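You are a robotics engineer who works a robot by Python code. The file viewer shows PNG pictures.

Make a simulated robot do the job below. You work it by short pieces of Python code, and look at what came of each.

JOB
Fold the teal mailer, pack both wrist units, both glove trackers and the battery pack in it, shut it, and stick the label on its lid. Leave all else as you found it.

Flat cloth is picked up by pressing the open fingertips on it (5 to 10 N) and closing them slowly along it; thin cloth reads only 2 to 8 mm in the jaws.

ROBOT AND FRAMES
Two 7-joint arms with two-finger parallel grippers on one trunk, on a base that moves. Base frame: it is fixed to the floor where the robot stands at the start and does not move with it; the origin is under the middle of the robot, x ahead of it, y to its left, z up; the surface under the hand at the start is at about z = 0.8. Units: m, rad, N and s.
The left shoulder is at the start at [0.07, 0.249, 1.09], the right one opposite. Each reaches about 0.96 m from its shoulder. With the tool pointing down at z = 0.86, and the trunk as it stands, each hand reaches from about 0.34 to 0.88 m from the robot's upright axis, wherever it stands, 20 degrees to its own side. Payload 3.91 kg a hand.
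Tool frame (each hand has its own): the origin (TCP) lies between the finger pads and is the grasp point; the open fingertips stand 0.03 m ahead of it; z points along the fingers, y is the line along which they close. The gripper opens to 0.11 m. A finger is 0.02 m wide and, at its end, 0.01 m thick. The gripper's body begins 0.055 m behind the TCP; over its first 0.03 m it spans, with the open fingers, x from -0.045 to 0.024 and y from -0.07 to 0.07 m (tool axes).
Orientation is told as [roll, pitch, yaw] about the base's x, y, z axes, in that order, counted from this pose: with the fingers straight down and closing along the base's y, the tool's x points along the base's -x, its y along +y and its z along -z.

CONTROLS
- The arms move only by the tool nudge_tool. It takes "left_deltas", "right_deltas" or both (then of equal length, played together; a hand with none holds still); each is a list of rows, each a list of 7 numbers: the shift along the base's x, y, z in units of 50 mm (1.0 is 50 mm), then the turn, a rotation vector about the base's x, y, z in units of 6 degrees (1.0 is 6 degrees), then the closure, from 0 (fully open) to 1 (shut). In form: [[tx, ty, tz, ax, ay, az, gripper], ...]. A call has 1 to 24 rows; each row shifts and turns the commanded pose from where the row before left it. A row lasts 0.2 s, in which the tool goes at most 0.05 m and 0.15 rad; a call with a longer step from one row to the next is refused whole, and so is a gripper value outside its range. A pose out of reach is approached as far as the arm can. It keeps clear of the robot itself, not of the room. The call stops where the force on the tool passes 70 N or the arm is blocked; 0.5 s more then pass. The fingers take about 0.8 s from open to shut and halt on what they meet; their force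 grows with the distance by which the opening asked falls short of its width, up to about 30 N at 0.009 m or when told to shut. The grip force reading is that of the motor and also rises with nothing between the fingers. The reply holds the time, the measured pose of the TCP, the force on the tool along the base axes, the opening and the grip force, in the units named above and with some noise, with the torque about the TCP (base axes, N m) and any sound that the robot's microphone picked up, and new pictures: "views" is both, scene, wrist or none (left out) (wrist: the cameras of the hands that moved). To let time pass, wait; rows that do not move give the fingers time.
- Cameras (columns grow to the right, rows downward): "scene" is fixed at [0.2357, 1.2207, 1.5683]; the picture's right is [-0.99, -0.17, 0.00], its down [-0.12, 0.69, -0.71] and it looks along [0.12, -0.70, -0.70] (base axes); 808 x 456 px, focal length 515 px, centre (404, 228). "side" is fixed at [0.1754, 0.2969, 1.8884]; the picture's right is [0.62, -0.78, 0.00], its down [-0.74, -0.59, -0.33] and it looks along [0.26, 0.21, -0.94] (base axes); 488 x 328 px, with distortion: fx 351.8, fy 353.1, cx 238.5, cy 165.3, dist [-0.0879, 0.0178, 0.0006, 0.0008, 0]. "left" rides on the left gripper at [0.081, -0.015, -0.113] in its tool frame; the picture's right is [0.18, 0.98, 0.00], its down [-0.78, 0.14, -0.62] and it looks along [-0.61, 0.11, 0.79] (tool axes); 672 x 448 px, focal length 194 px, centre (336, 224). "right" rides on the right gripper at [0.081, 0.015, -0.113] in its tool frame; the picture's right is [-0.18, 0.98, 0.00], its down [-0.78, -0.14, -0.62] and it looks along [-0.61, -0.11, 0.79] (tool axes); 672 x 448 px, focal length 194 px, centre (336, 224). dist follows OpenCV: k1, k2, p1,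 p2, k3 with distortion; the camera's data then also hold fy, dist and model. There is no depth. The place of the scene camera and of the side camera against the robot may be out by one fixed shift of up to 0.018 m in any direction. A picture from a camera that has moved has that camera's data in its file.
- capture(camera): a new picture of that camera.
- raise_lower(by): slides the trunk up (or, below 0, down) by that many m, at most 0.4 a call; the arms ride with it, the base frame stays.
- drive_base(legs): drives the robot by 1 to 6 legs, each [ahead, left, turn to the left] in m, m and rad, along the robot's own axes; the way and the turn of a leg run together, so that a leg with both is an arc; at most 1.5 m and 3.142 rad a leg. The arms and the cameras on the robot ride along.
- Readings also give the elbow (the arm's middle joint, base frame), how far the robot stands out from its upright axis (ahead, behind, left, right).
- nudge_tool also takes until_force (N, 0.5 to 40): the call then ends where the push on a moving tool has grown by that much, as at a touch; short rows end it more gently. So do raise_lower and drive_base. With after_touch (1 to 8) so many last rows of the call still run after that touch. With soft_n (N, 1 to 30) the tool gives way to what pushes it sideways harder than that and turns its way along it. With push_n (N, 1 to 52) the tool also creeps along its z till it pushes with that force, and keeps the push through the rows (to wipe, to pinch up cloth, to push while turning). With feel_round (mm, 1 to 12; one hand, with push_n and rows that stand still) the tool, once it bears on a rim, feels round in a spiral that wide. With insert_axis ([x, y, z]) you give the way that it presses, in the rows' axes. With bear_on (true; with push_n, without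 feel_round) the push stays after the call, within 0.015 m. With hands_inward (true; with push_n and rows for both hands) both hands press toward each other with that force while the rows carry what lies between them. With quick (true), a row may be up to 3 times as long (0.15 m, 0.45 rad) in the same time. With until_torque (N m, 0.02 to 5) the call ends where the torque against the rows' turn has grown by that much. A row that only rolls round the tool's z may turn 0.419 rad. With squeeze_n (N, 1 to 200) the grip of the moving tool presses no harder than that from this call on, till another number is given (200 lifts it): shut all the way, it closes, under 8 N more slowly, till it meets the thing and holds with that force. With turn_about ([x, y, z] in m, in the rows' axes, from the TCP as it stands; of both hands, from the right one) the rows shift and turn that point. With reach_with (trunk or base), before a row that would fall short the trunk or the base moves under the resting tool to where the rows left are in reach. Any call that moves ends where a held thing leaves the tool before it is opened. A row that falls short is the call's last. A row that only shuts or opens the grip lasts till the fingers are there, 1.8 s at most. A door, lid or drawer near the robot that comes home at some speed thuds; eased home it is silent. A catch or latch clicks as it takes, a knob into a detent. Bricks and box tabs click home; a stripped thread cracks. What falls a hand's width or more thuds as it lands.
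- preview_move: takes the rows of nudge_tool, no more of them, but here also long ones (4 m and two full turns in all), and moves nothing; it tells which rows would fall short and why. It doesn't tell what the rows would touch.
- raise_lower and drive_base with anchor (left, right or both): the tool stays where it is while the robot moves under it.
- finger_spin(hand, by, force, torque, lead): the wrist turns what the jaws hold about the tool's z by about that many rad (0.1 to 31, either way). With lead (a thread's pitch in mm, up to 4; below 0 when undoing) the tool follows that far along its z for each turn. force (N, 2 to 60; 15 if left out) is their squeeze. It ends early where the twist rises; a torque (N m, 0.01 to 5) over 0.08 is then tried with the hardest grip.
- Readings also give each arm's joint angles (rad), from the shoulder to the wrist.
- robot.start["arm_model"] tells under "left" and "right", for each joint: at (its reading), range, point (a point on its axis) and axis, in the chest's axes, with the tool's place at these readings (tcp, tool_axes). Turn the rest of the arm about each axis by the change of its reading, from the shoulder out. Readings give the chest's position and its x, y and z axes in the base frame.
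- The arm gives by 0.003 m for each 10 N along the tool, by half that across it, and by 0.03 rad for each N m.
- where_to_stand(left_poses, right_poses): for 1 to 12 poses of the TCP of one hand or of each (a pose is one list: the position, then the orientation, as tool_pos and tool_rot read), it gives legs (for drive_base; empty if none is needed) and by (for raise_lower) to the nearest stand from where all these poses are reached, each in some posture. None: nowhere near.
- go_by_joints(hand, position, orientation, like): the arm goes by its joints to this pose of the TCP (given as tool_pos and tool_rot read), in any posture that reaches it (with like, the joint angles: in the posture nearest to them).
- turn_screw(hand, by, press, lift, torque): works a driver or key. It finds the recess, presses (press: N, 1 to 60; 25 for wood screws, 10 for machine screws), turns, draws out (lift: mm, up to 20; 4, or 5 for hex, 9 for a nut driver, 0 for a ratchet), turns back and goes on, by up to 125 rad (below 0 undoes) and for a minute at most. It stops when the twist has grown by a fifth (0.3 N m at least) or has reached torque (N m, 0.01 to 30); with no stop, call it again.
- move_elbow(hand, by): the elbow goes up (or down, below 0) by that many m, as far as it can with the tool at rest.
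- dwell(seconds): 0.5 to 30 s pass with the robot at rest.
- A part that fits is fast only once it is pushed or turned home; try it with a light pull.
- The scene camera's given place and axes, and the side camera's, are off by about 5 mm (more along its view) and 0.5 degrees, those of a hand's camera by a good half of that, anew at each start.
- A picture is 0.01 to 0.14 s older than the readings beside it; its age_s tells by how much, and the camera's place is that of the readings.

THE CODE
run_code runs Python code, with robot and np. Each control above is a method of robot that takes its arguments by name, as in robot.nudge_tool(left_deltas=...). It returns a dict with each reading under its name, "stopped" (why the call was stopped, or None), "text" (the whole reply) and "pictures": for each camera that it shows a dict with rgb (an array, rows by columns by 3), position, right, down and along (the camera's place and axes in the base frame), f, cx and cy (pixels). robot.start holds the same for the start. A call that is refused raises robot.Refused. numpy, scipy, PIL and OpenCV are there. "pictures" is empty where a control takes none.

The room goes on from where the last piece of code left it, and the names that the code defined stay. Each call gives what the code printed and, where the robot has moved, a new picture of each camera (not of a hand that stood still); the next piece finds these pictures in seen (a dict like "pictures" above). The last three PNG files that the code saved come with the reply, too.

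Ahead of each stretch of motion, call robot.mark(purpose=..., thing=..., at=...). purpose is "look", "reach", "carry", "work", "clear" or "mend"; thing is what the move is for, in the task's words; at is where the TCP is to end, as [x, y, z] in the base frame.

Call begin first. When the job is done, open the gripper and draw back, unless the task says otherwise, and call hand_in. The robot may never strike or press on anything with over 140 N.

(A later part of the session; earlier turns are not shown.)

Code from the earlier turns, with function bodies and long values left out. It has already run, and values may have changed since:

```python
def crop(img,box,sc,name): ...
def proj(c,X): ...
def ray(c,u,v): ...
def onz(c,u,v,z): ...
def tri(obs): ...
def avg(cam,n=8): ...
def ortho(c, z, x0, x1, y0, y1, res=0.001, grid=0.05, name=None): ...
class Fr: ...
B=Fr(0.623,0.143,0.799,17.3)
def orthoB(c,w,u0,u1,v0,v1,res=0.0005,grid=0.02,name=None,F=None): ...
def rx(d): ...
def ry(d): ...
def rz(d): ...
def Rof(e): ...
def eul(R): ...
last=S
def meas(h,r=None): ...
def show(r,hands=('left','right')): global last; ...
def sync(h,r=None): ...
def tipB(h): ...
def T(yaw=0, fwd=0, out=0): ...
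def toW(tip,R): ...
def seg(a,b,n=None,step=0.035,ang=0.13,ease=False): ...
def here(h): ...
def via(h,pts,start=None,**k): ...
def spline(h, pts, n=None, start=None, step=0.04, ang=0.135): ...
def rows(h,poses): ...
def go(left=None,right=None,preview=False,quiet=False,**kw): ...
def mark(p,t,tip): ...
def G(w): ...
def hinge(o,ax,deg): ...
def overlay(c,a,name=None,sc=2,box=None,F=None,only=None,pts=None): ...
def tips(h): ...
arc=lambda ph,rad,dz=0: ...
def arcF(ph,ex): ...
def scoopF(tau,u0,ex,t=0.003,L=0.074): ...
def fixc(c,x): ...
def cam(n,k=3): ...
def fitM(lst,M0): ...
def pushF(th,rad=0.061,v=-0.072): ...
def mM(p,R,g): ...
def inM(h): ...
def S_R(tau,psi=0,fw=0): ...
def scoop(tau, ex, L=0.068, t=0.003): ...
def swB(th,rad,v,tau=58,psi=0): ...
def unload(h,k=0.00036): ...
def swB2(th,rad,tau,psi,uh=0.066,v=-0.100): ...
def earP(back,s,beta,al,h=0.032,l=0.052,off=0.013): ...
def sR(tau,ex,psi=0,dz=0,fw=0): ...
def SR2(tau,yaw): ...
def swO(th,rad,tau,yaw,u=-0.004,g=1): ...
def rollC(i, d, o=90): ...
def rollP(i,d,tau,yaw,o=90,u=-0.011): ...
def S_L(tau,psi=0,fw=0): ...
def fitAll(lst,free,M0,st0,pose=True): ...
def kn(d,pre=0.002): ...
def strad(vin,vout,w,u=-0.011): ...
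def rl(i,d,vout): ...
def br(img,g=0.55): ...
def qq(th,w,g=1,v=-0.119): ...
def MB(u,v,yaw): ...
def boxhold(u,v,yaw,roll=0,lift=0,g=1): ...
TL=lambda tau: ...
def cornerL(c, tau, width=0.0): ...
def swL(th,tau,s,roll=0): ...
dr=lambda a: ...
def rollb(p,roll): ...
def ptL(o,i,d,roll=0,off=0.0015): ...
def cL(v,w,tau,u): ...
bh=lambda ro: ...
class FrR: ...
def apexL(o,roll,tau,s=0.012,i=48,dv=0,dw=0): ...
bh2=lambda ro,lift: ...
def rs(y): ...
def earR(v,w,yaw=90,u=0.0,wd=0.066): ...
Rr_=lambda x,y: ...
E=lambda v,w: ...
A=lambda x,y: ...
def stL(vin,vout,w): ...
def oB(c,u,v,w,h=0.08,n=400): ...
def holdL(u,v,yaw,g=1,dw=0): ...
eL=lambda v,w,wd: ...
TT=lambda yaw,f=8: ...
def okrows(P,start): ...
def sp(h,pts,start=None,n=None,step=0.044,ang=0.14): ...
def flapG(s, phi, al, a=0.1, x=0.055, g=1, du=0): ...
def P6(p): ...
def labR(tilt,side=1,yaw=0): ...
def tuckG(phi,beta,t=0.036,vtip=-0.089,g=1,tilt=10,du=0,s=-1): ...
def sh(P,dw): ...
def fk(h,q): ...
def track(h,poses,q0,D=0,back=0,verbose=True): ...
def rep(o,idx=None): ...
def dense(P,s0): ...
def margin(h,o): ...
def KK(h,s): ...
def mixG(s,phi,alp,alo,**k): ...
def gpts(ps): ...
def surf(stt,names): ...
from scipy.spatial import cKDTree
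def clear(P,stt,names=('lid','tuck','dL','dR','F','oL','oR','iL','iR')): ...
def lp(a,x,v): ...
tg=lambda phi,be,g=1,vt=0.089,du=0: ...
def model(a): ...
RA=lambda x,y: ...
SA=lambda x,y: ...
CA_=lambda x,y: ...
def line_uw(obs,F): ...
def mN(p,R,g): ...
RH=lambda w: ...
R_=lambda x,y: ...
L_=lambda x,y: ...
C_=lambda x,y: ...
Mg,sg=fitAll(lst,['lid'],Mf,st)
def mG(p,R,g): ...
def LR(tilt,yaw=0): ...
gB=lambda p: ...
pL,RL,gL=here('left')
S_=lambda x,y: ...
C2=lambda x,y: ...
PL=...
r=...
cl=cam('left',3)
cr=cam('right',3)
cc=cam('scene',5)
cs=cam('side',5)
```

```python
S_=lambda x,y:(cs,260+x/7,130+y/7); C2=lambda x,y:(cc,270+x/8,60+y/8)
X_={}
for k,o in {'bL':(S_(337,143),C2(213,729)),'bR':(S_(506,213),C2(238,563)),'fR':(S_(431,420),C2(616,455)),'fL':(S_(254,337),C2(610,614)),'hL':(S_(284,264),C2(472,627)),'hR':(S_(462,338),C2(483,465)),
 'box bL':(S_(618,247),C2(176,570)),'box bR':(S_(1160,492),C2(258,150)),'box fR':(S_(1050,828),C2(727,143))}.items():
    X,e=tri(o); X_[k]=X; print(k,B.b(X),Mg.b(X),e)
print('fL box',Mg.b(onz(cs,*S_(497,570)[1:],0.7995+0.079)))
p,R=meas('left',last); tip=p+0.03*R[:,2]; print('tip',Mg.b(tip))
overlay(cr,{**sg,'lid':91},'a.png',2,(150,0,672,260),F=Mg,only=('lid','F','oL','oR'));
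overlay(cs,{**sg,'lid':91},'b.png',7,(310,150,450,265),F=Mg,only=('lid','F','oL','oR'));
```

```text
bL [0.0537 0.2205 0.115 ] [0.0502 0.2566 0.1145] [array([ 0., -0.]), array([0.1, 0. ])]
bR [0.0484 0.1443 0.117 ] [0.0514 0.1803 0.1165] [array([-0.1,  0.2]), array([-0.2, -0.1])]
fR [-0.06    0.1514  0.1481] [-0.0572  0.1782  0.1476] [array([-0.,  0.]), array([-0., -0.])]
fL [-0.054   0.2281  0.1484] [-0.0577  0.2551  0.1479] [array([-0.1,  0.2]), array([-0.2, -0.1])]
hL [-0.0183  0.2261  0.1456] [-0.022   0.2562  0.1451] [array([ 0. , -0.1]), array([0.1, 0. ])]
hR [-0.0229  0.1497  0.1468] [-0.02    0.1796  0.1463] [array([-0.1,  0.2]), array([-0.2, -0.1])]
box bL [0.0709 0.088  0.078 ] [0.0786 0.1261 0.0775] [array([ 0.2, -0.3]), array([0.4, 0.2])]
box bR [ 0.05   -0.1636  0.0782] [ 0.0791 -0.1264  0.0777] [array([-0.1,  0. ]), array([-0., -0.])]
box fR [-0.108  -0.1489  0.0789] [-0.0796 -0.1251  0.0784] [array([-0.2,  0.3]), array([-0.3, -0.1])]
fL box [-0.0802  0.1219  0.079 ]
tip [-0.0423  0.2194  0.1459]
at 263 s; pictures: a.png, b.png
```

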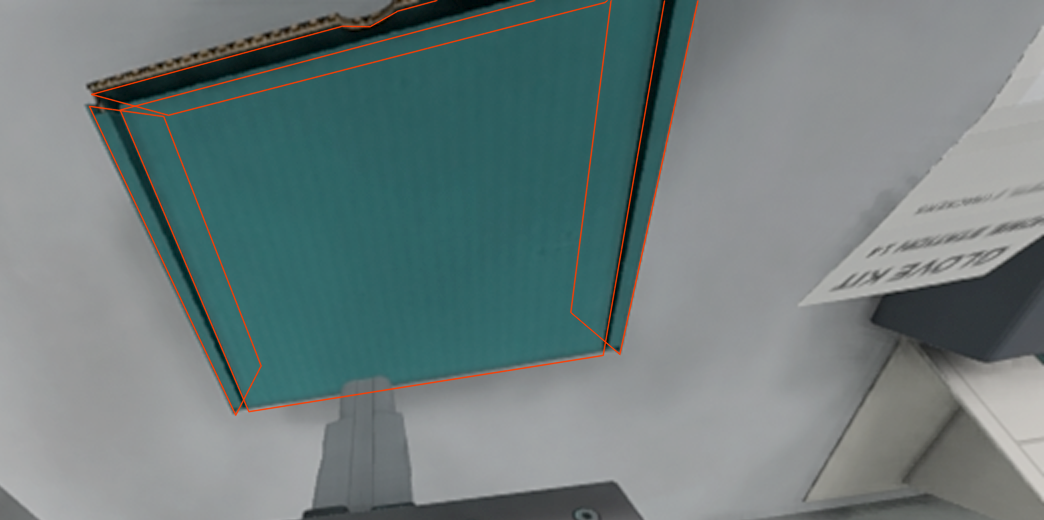

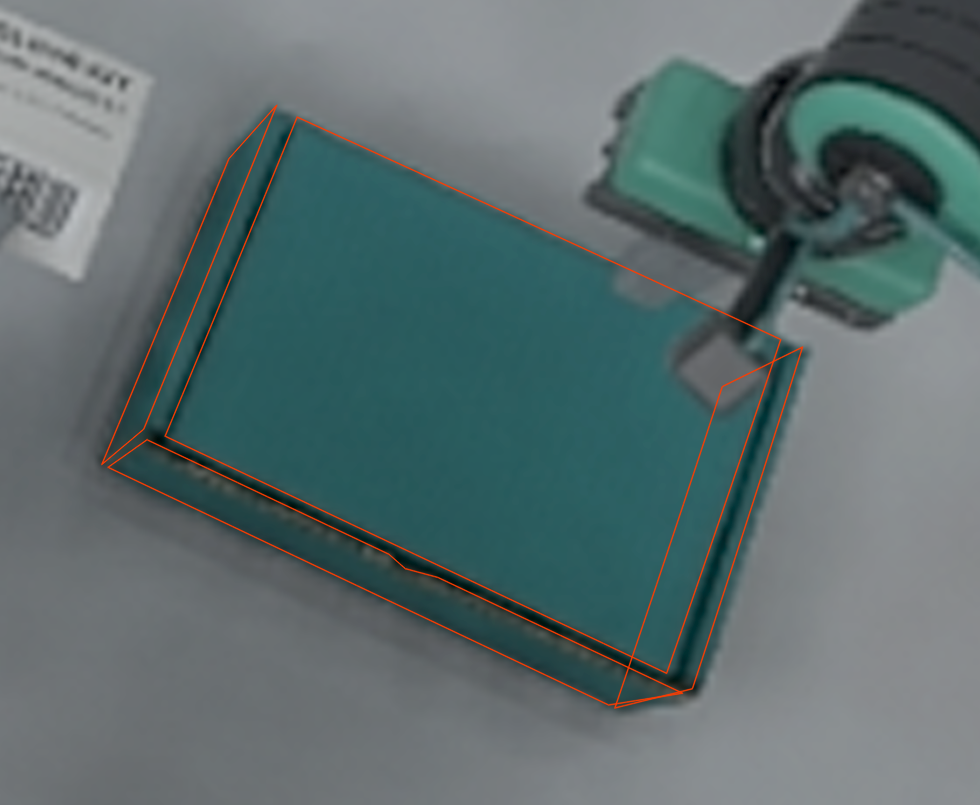

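```python
def labpose(thm,tilt,dz=0,v=-0.0173):
    a,b=np.radians([thm,tilt])
    u=0.0575-0.078*np.cos(a)-0.0213*np.cos(b); w=0.0778+0.078*np.sin(a)+0.0213*np.sin(b)
    return mG((u+0.0016,v,w-0.0005+dz),LR(tilt,-4.75),1.0)
top=labpose(22.5,4,0.008)
PA=sp('left',[mG((-0.037,0.09,0.138),LR(4,-4.75),1.0),mG((-0.035,0.0,0.126),LR(4,-4.75),1.0),top],n=8)
PB=[labpose(22.5,4,0.003)]+[labpose(22.5*(1-s),4+20*s) for s in np.linspace(0,1,8)]
print(np.round([Mg.b(B.w(p[0])) for p in PB],4))
def gd(ps):
    p,R,g=ps; P=[]
    for z in np.arange(0.085,0.145,0.01):
        for x in np.linspace(-0.045,0.024,6):
            for y in np.linspace(-0.07,0.07,13): P.append((x,y,-z))
    for x in np.linspace(0.06,0.10,4):
        for y in np.linspace(-0.035,0.035,6):
            for z in (0.122,0.145,0.165): P.append((x,y,-z))
    for z in np.arange(0.15,0.28,0.015):
        for t in np.arange(0,6.28,0.3): P.append((0.055*np.cos(t),0.055*np.sin(t),-z))
    return np.array(p)+np.array(P)@R.T
for u,yw in ((0.02,-5),(0.028,-5),(0.02,15),(0.02,30)):
    print(u,yw,cKDTree(gd(PB[-1])).query(gd(mG((u,-0.0187,0.078),T(yw),1)))[0].min().round(3))
print('wait pose',cKDTree(gd(PB[-1])).query(gd(here('right')))[0].min().round(3))
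o=track('left',PA+PB,last['left_joint angles'],D=0.12); rep(o,[7,len(o)-1])
r=go(left=PA+PB,preview=True)
if 'every row' in r['text']:
    mark('carry','label',PB[-1][0]); r=go(left=PA)
    if not r['stopped']: r=go(left=PB,until_force=5,views='both')
cl=cam('left',3); cr=cam('right',3)
cc=cam('scene',5); crop(br(cc['rgb'],0.8),(280,50,410,170),8,'b.png')
crop(br(cl['rgb'],0.6),(230,40,450,250),5,'a.png')
tg=[(u,-0.0187+v,0.078) for u in (-0.0575,-0.0205,0.0575) for v in (-0.0385,0.0385)]
overlay(cr,{**sg,'lid':91},'c.png',3,(170,0,520,230),F=Mg,only=('lid',),pts=tg);
```

```text
[[-0.0342 -0.0173  0.1116]
 [-0.0342 -0.0173  0.1086]
 [-0.0357 -0.0173  0.1056]
 [-0.0368 -0.0173  0.1025]
 [-0.0377 -0.0173  0.0993]
 [-0.0383 -0.0173  0.096 ]
 [-0.0386 -0.0173  0.0927]
 [-0.0386 -0.0173  0.0894]
 [-0.0384 -0.0173  0.086 ]]
0.02 -5 0.018
0.028 -5 0.021
0.02 15 0.015
0.02 30 0.025
wait pose 0.096
7 [ 1.05  0.32 -1.92  2.04 -0.64 -1.43  0.2 ] 0.0 [-0.16  0.4   0.21]
16 [ 1.06  0.34 -1.82  2.09 -0.25 -1.35  0.17] 0.0 [-0.16  0.4   0.22]
17 rows; every row is in reach
t 265.5 stopped: None
  left tip [-0.0544 -0.0427  0.118 ] rpy [  85.9   -1.7 -114.7] F [-0.1 -0.4 -0.5] T [-0.04 -0.04 -0.01] w 0.0006 30.1 q [ 1.04  0.31 -1.92  2.05 -0.65 -1.44  0.19]
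  > left joints allow a turn about the tool's z of: [4.014, -4.363]
t 267.7 stopped: None
  left tip [-0.0586 -0.0446  0.0885] rpy [  67.2   -8.1 -113.1] F [ 1.   0.7 -0.3] T [-0.06 -0.05 -0.01] w 0.0006 30.4 q [ 1.06  0.32 -1.82  2.09 -0.25 -1.38  0.17]
  > left joints allow a turn about the tool's z of: [4.189, -3.84]
at 268 s; pictures: scene, left, side, b.png, a.png, c.png
```

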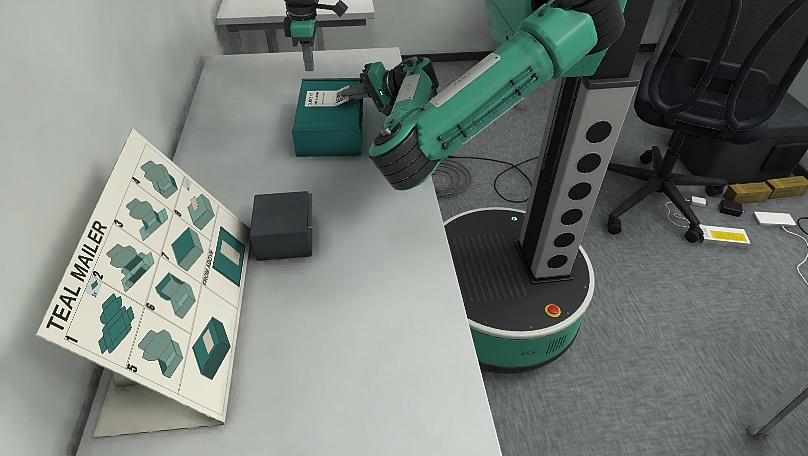

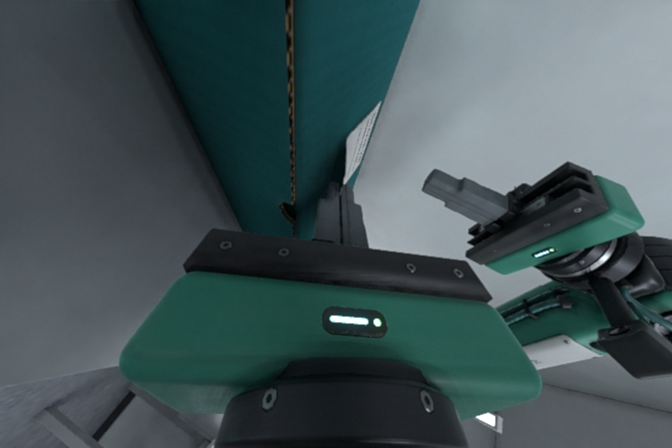

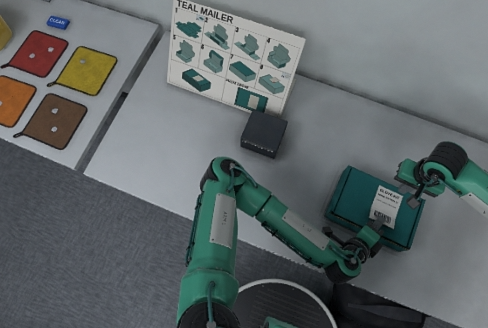

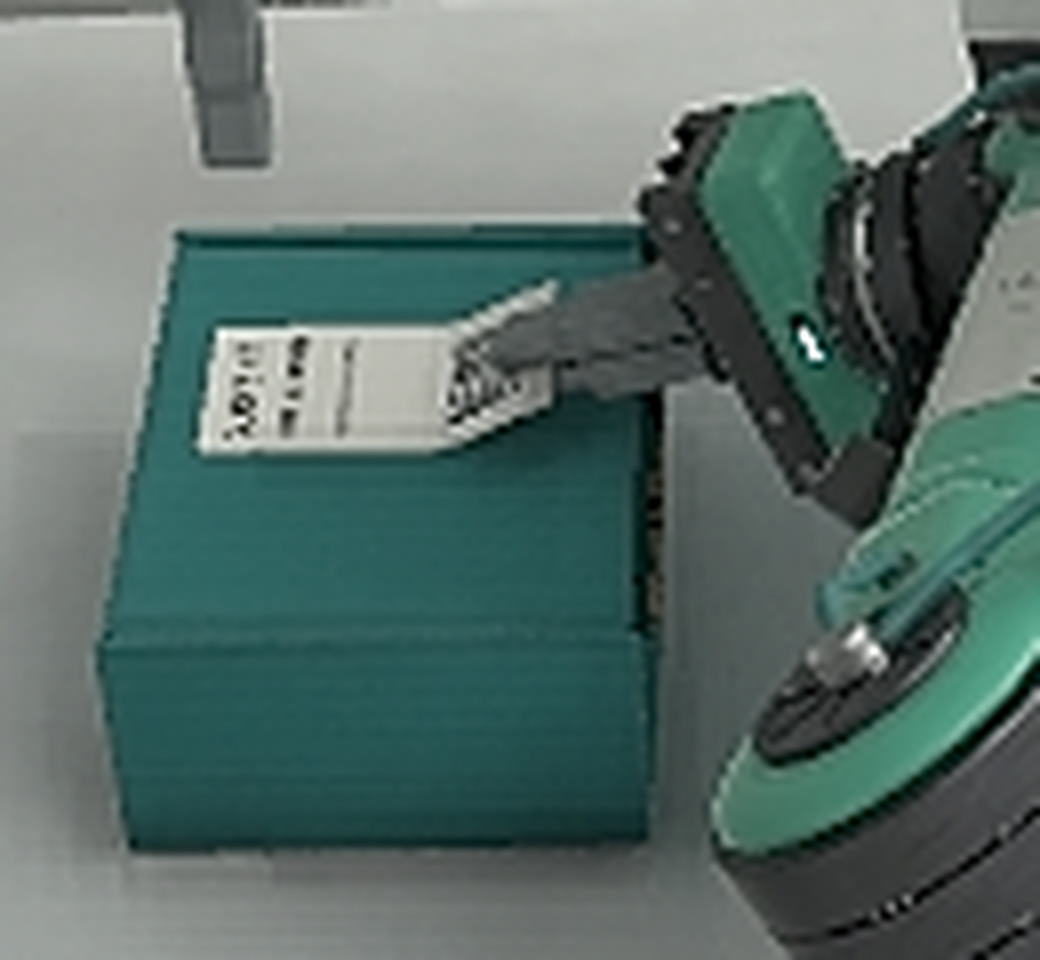

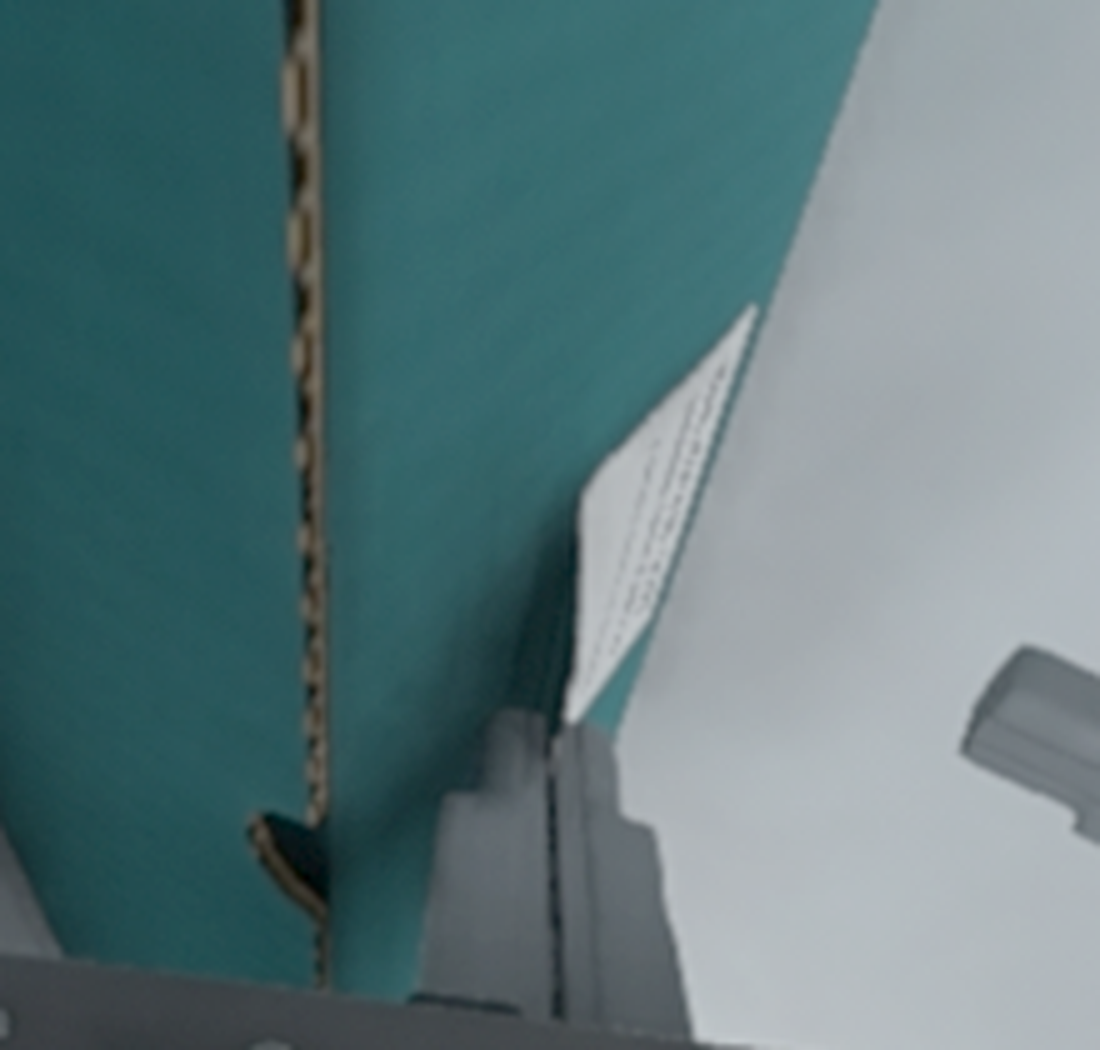

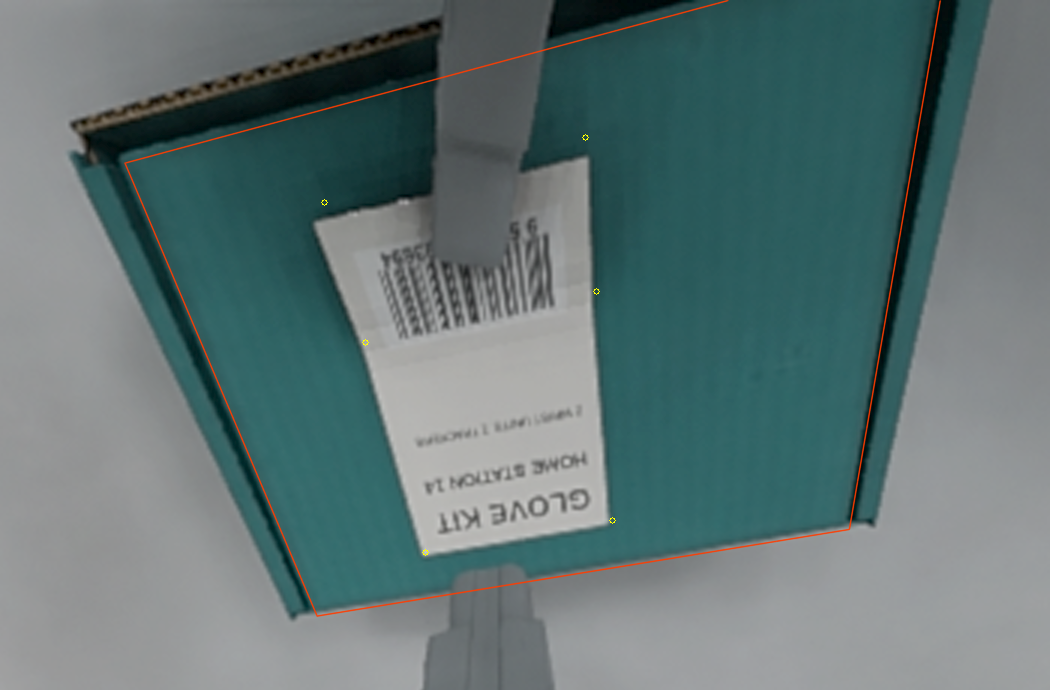

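```python
pL,RL,gL=here('left')
PR=via('right',[(*mG((0.027,-0.021,0.087),T(-4.9),1.0),3)])
PL=[(pL+[0,0,-0.0007*i],RL,1.0) for i in (1,2,3)]
mark('work','label',B.b(Mg.w((0.027,-0.0187,0.078))))
r=go(left=PL,right=PR)
PR=[mG((0.027,-0.021,w),T(-4.9),1.0) for w in (0.082,0.078,0.075,0.073,0.071)]
r=go(right=PR,until_force=11,views='both')
r=robot.dwell(seconds=0.6); show(r)
cl=cam('left',3); cr=cam('right',3)
cc=cam('scene',5); crop(br(cc['rgb'],0.8),(280,50,410,170),8,'b.png')
crop(br(cl['rgb'],0.6),(230,40,450,250),5,'a.png')
overlay(cr,{**sg,'lid':91},'c.png',3,(170,0,520,230),F=Mg,only=('lid',),pts=tg);
```

```text
t 269.3 stopped: None
  left tip [-0.0587 -0.0445  0.0857] rpy [  67.2   -8.1 -113.1] F [ 0.6 -0.8  0.9] T [-0.09 -0.    0.03] w 0.0006 30.4 q [ 1.05  0.32 -1.83  2.09 -0.26 -1.37  0.17]
  right tip [ 0.007  -0.054   0.0891] rpy [-0.2  0.2 -5.1] F [-0.4 -0.1  0.2] T [-0.06 -0.02  0.02] w 0.0 22.4 q [ 1.38  0.54 -1.58  1.76 -1.76  1.5  -1.83]
  > left joints allow a turn about the tool's z of: [4.189, -3.84]
  > right joints allow a turn about the tool's z of: [5.061, -1.047]
t 271.1 stopped: stopped in row 5 (right hand): the force on the tool changed by as much as was asked; the commanded pose now lies on the row's line, as far along as the tool got
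  right tip [ 0.0077 -0.0535  0.0785] rpy [-0.2  0.2 -5.1] F [-0.2 -0.2  0.6] T [ 0.01 -0.03 -0.02] w 0.0 22.9 q [ 1.36  0.54 -1.59  1.74 -1.77  1.48 -1.83]
  > right joints allow a turn about the tool's z of: [5.061, -1.047]
  > stopped in row 5 (right hand): the force on the tool changed by as much as was asked; the commanded pose now lies on the row's line, as far along as the tool got
t 271.7 stopped: None
  left tip [-0.0583 -0.0447  0.0859] rpy [  67.2   -8.  -113. ] F [-1.5 -0.6  1.1] T [ 0.01 -0.04 -0.01] w 0.0006 30.3 q [ 1.05  0.32 -1.83  2.09 -0.25 -1.37  0.17]
  right tip [ 0.0074 -0.0535  0.0785] rpy [-0.2  0.2 -5.1] F [-0.8  0.5 -0.3] T [-0.01 -0.01 -0.01] w 0.0 23.3 q [ 1.36  0.54 -1.59  1.74 -1.77  1.48 -1.83]
at 272 s; pictures: scene, right, side, b.png, a.png, c.png
```

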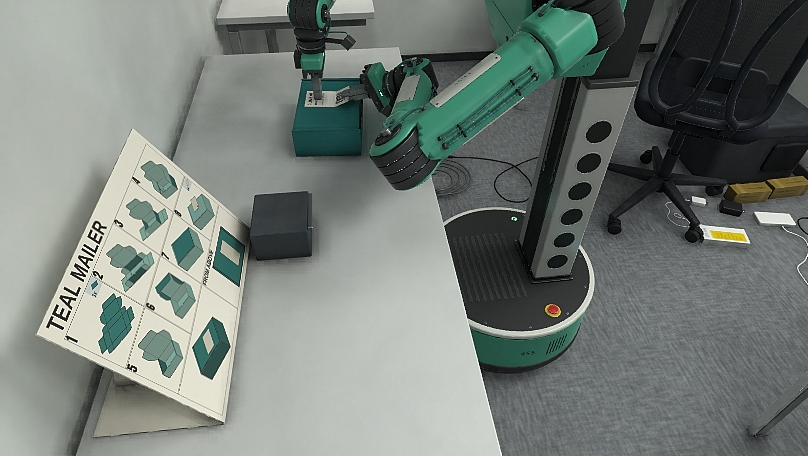

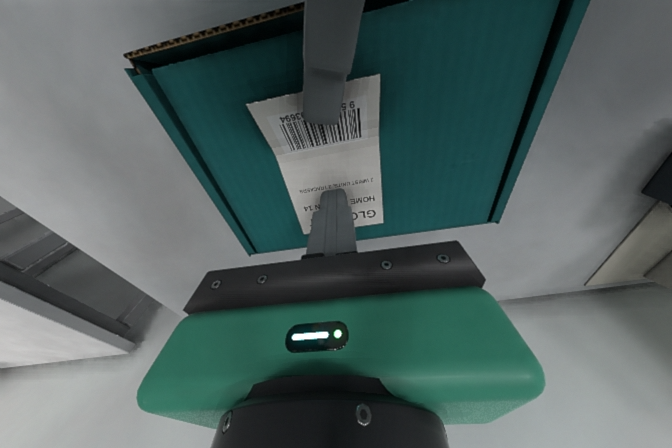

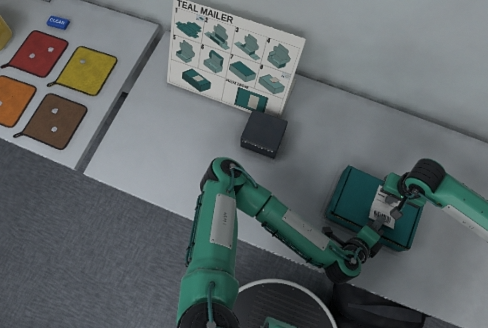

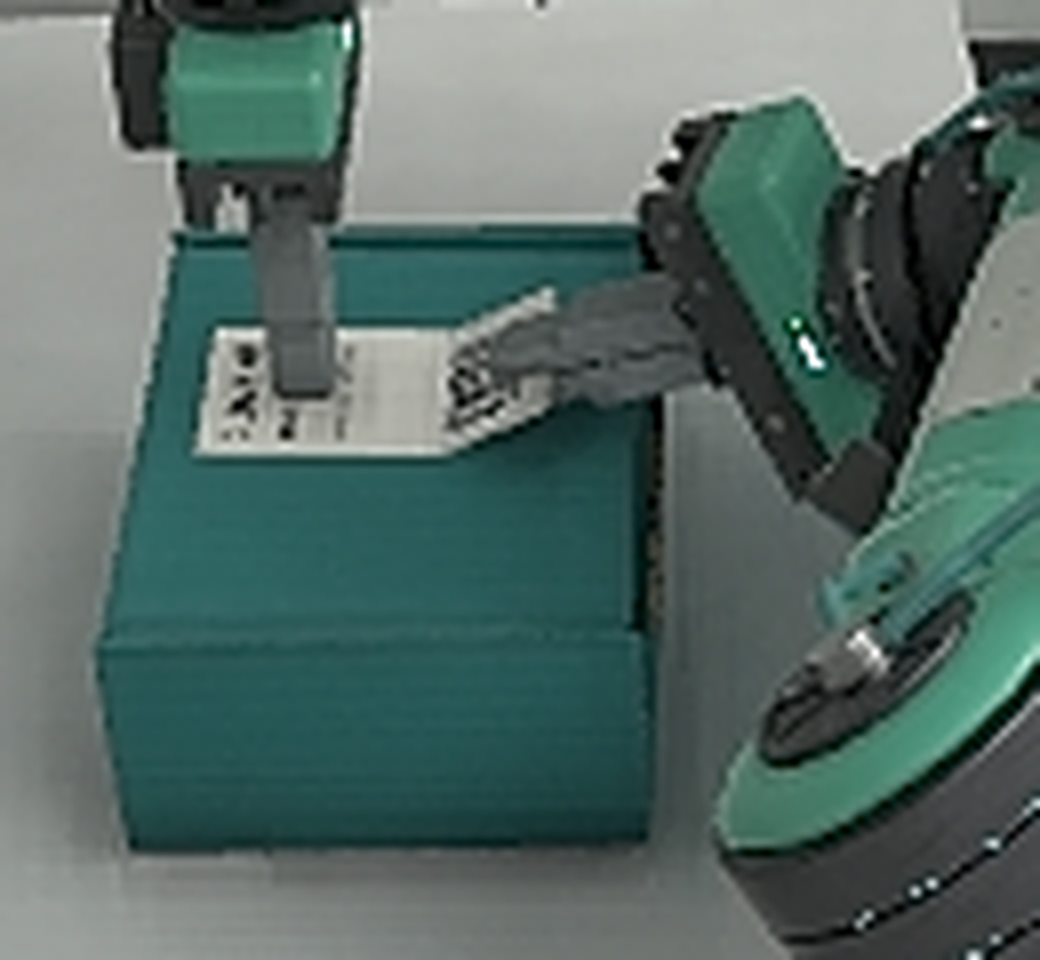

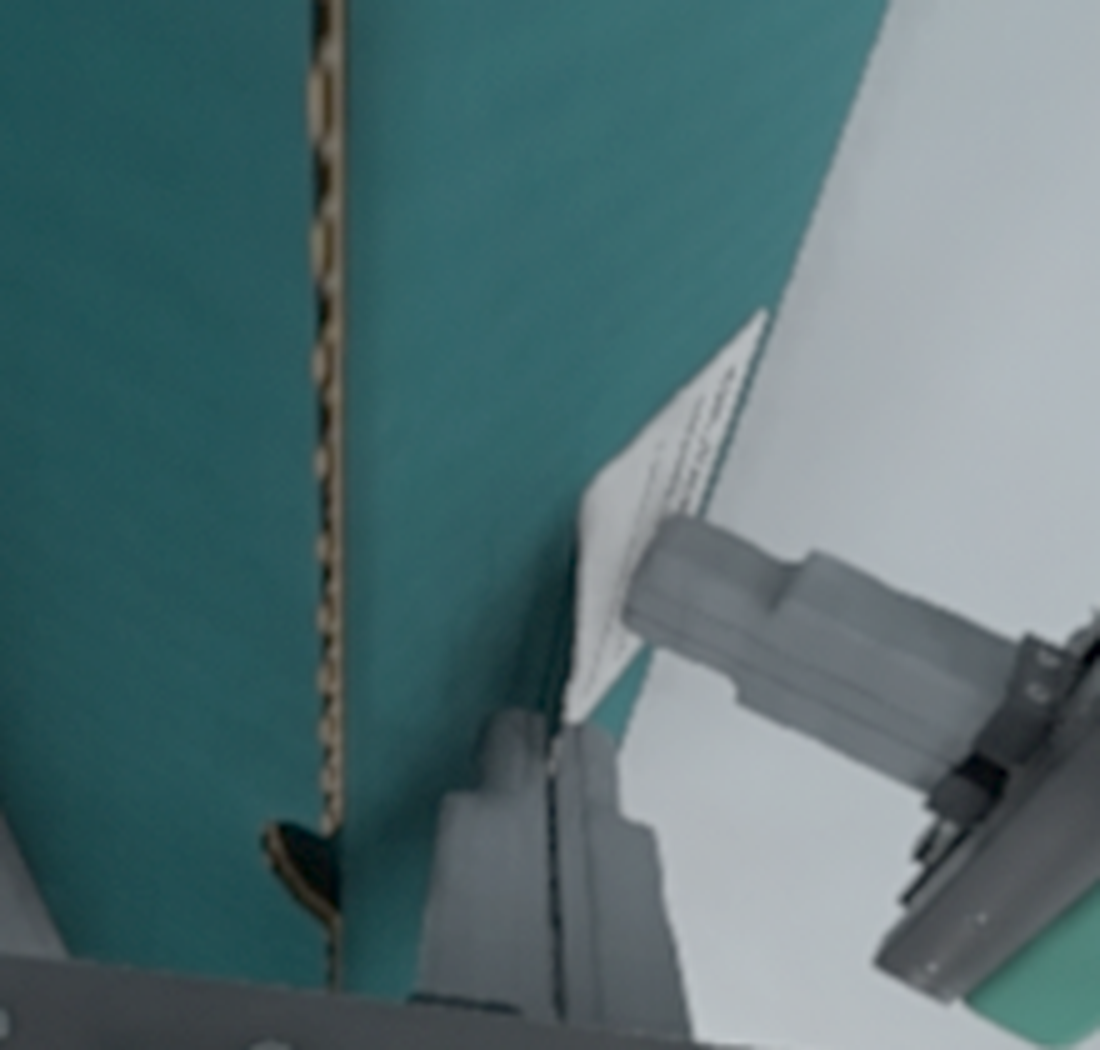

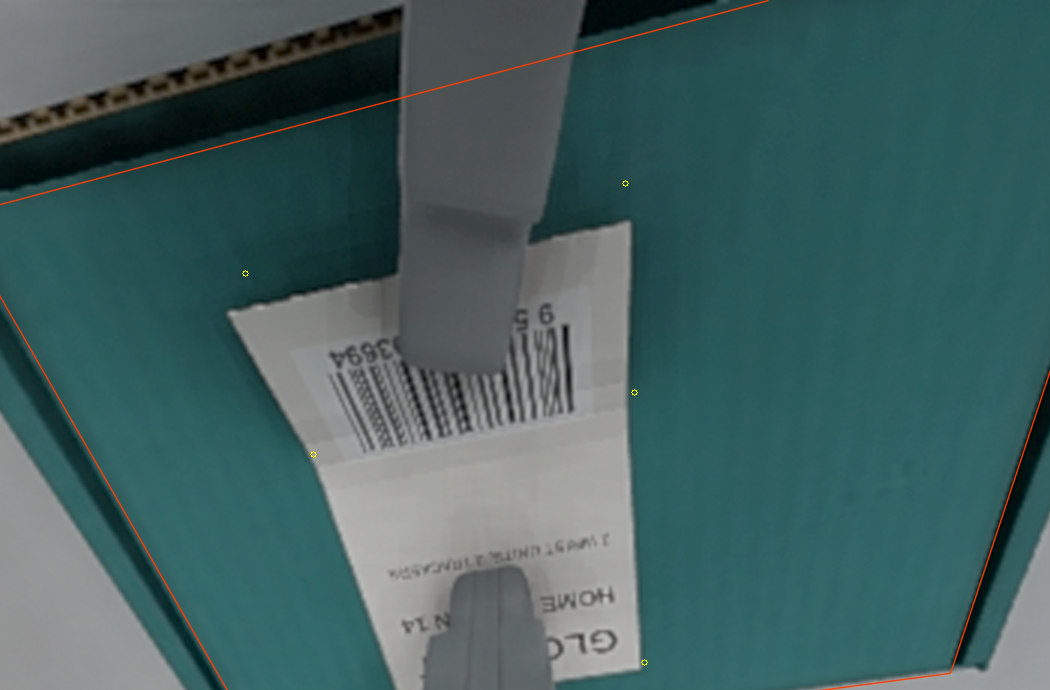

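```python
pL,RL,gL=here('left'); pR,RR,gR=here('right'); print(pR, Mg.b(B.w(pR)))
dn=mG((0.027,-0.021,0.0725),T(-4.9),1.0)
up=RL[:,1]*np.sign(RL[2,1])
PL=[(pL,RL,1.0),(pL,RL,1.0),(pL+0.002*up,RL,G(.008)),(pL+0.004*up,RL,G(.008)),(pL+0.004*up,RL,G(.008)),(pL+0.0045*up-0.012*RL[:,2],RL,G(.008)),(pL+0.005*up-0.032*RL[:,2],RL,G(.008))]
PL2=sp('left',[(pL+0.008*up-0.06*RL[:,2],RL,G(.012)),(np.array([-0.135,0.05,0.155]),LR(27,-12),G(.05)),(np.array([-0.135,0.15,0.18]),LR(30,-22),0.0)],start=PL[-1],n=8)
PR=[((pR+dn[0])/2,dn[1],1.0),dn]
o=track('left',PL+PL2,last['left_joint angles'],D=0.12); rep(o,[6,9,12,len(o)-1])
print([round(cKDTree(gd(p)).query(gd(dn))[0].min(),3) for p in PL+PL2], [round(gd(p)[:,2].min(),3) for p in PL2])
r=go(left=PL+PL2,right=PR,preview=True)
if 'every row' in r['text']:
    mark('clear','label',PL2[-1][0]); r=go(left=PL+PL2,right=PR,views='both')
cl=cam('left',3); cr=cam('right',3)
cc=cam('scene',5); crop(br(cc['rgb'],0.8),(280,50,410,170),8,'b.png')
overlay(cr,{**sg,'lid':91},'c.png',3,(170,0,520,230),F=Mg,only=('lid',),pts=tg);
```

```text
[ 0.0077 -0.0535  0.0785] [ 0.0276 -0.0203  0.078 ]
6 [ 1.06  0.36 -1.83  2.18 -0.25 -1.42  0.16] 0.0 [-0.16  0.41  0.22]
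9 [ 1.11  0.52 -1.85  2.43 -0.21 -1.43  0.11] 0.0 [-0.17  0.47  0.25]
12 [ 1.26  0.87 -1.88  2.51 -0.11 -1.08  0.06] 0.0336 [-0.23  0.58  0.32]
14 [ 1.38  1.15 -1.94  2.51 -0.   -0.73 -0.05] 0.0446 [-0.31  0.65  0.37]
[np.float64(0.018), np.float64(0.018), np.float64(0.017), np.float64(0.015), np.float64(0.015), np.float64(0.02), np.float64(0.037), np.float64(0.062), np.float64(0.08), np.float64(0.099), np.float64(0.116), np.float64(0.131), np.float64(0.15), np.float64(0.173), np.float64(0.198)] [np.float64(0.08), np.float64(0.095), np.float64(0.11), np.float64(0.123), np.float64(0.133), np.float64(0.142), np.float64(0.15), np.float64(0.155)]
15 rows; left hand would fall short: row 12, 13, 14, 15 (row 12: joint 4 at its end (1 is at the shoulder); short by 0.018 m and 0.035 rad; the last pose is in reach with the trunk moved by 0.05 m; with reach_with the robot looks for a place from which the rows are in reach)
at 272 s; pictures: scene, side, b.png, c.png
```

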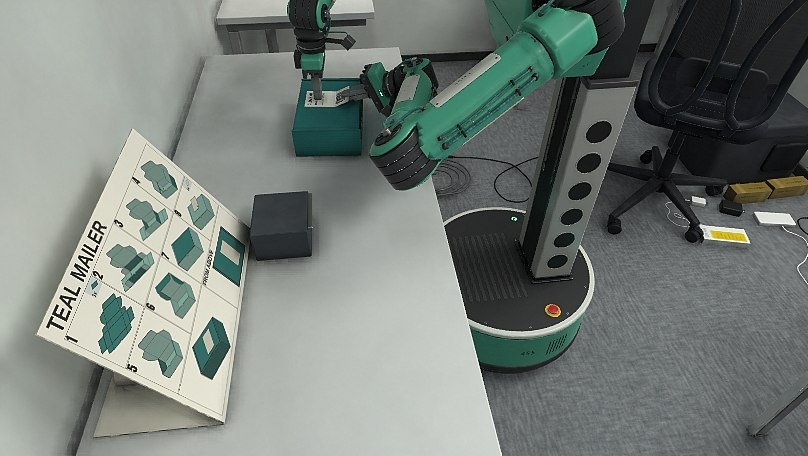

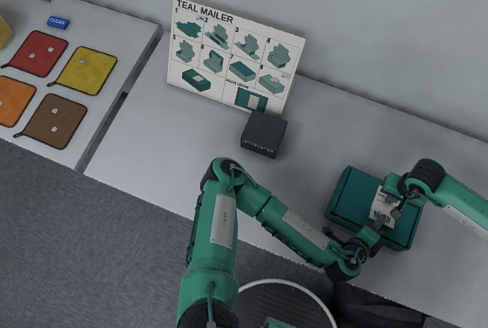

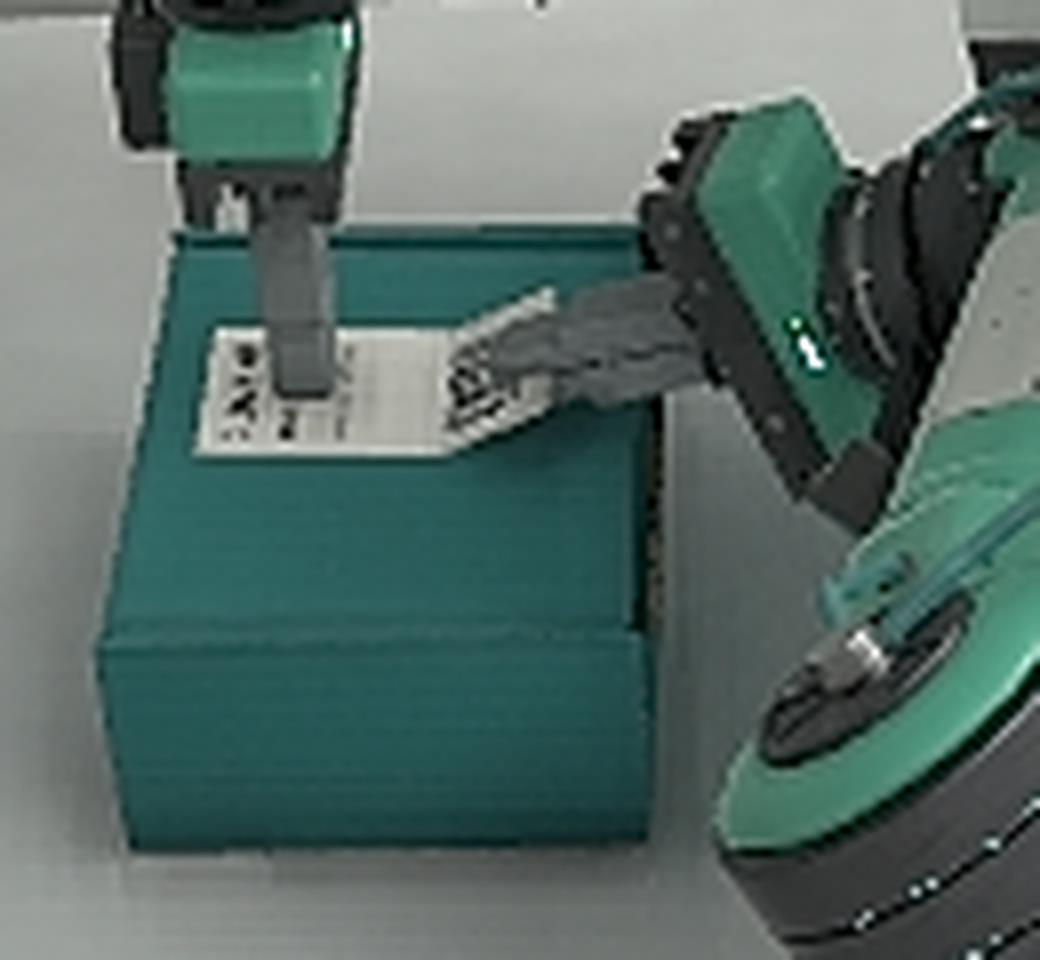

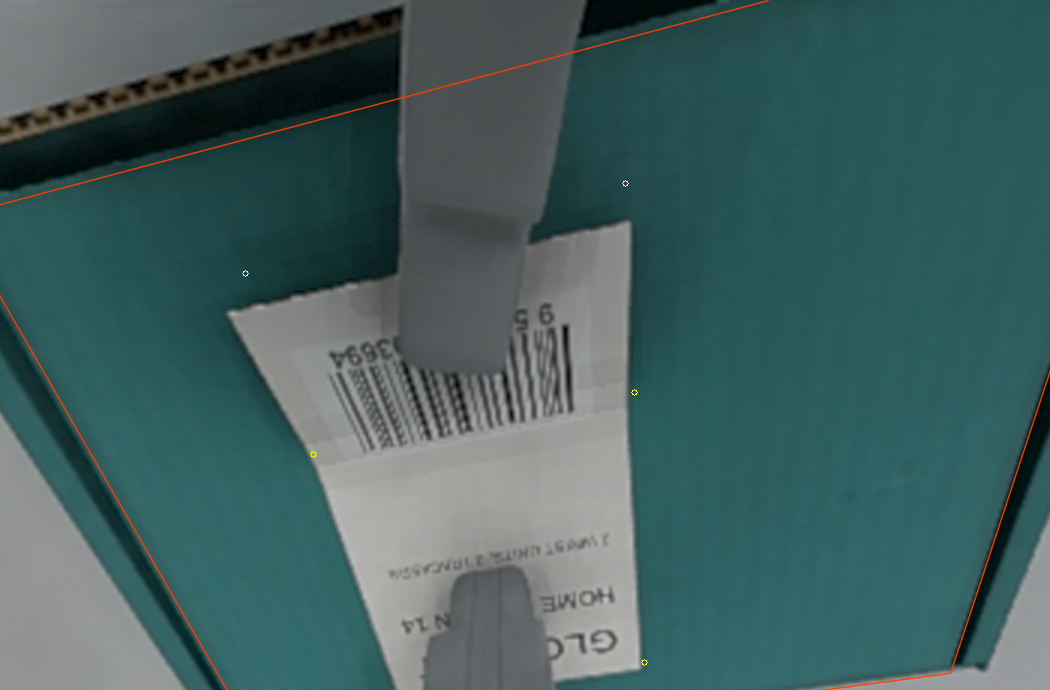

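```python
PL2=sp('left',[(pL+0.008*up-0.052*RL[:,2],RL,G(.012)),(np.array([-0.11,0.06,0.138]),LR(20,-20),G(.04)),(np.array([-0.085,0.185,0.16]),LR(16,-36),0.0)],start=PL[-1],n=8)
o=track('left',PL+PL2,last['left_joint angles'],D=0.12); rep(o,[6,9,12,len(o)-1])
print([float(round(cKDTree(gd(p)).query(gd(dn))[0].min(),3)) for p in PL+PL2], [float(round(gB(p)[:,2].min(),3)) for p in PL2],[float(round(p[0][2]-(1-p[2])*.055-.012,3)) for p in PL2])
r=go(left=PL+PL2,right=PR,preview=True)
if 'every row' in r['text']:
    mark('clear','label',PL2[-1][0]); r=go(left=PL+PL2,right=PR,views='both')
    cl=cam('left',3); cr=cam('right',3)
    cc=cam('scene',5); crop(br(cc['rgb'],0.8),(280,50,410,170),8,'b.png')
    overlay(cr,{**sg,'lid':91},'c.png',3,(170,0,520,230),F=Mg,only=('lid',),pts=tg);
```

```text
6 [ 1.06  0.36 -1.83  2.18 -0.25 -1.42  0.16] 0.0 [-0.16  0.41  0.22]
9 [ 1.16  0.67 -1.92  2.39 -0.36 -1.14  0.15] 0.0 [-0.2   0.52  0.28]
12 [ 1.26  1.07 -1.96  2.4  -0.57 -0.56  0.24] 0.0 [-0.3   0.63  0.34]
14 [ 1.04  1.27 -1.63  2.29 -0.98 -0.12  0.6 ] 0.0 [-0.37  0.67  0.34]
[0.018, 0.018, 0.017, 0.015, 0.015, 0.02, 0.037, 0.06, 0.079, 0.102, 0.126, 0.151, 0.178, 0.207, 0.236] [0.08, 0.088, 0.093, 0.098, 0.103, 0.106, 0.103, 0.098] [0.096, 0.101, 0.105, 0.105, 0.104, 0.101, 0.098, 0.093]
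15 rows; every row is in reach
t 275.7 stopped: None
  left tip [-0.0864  0.1849  0.1607] rpy [  74.9   -5.6 -145.1] F [-0.5 -0.  -0.4] T [-0.   -0.01 -0.02] w 0.1103 0.1 q [ 1.12  1.26 -1.74  2.31 -0.95 -0.16  0.57]
  right tip [ 0.0063 -0.0528  0.077 ] rpy [-0.2 -0.4 -5. ] F [ 0.1 -4.4 13. ] T [-0.1  -0.12 -0.04] w 0.0 23.1 q [ 1.36  0.54 -1.59  1.75 -1.78  1.48 -1.83]
  > left joints allow a turn about the tool's z of: [4.014, -5.061]
  > right joints allow a turn about the tool's z of: [5.061, -1.047]
at 276 s; pictures: scene, left, side, b.png, c.png
```

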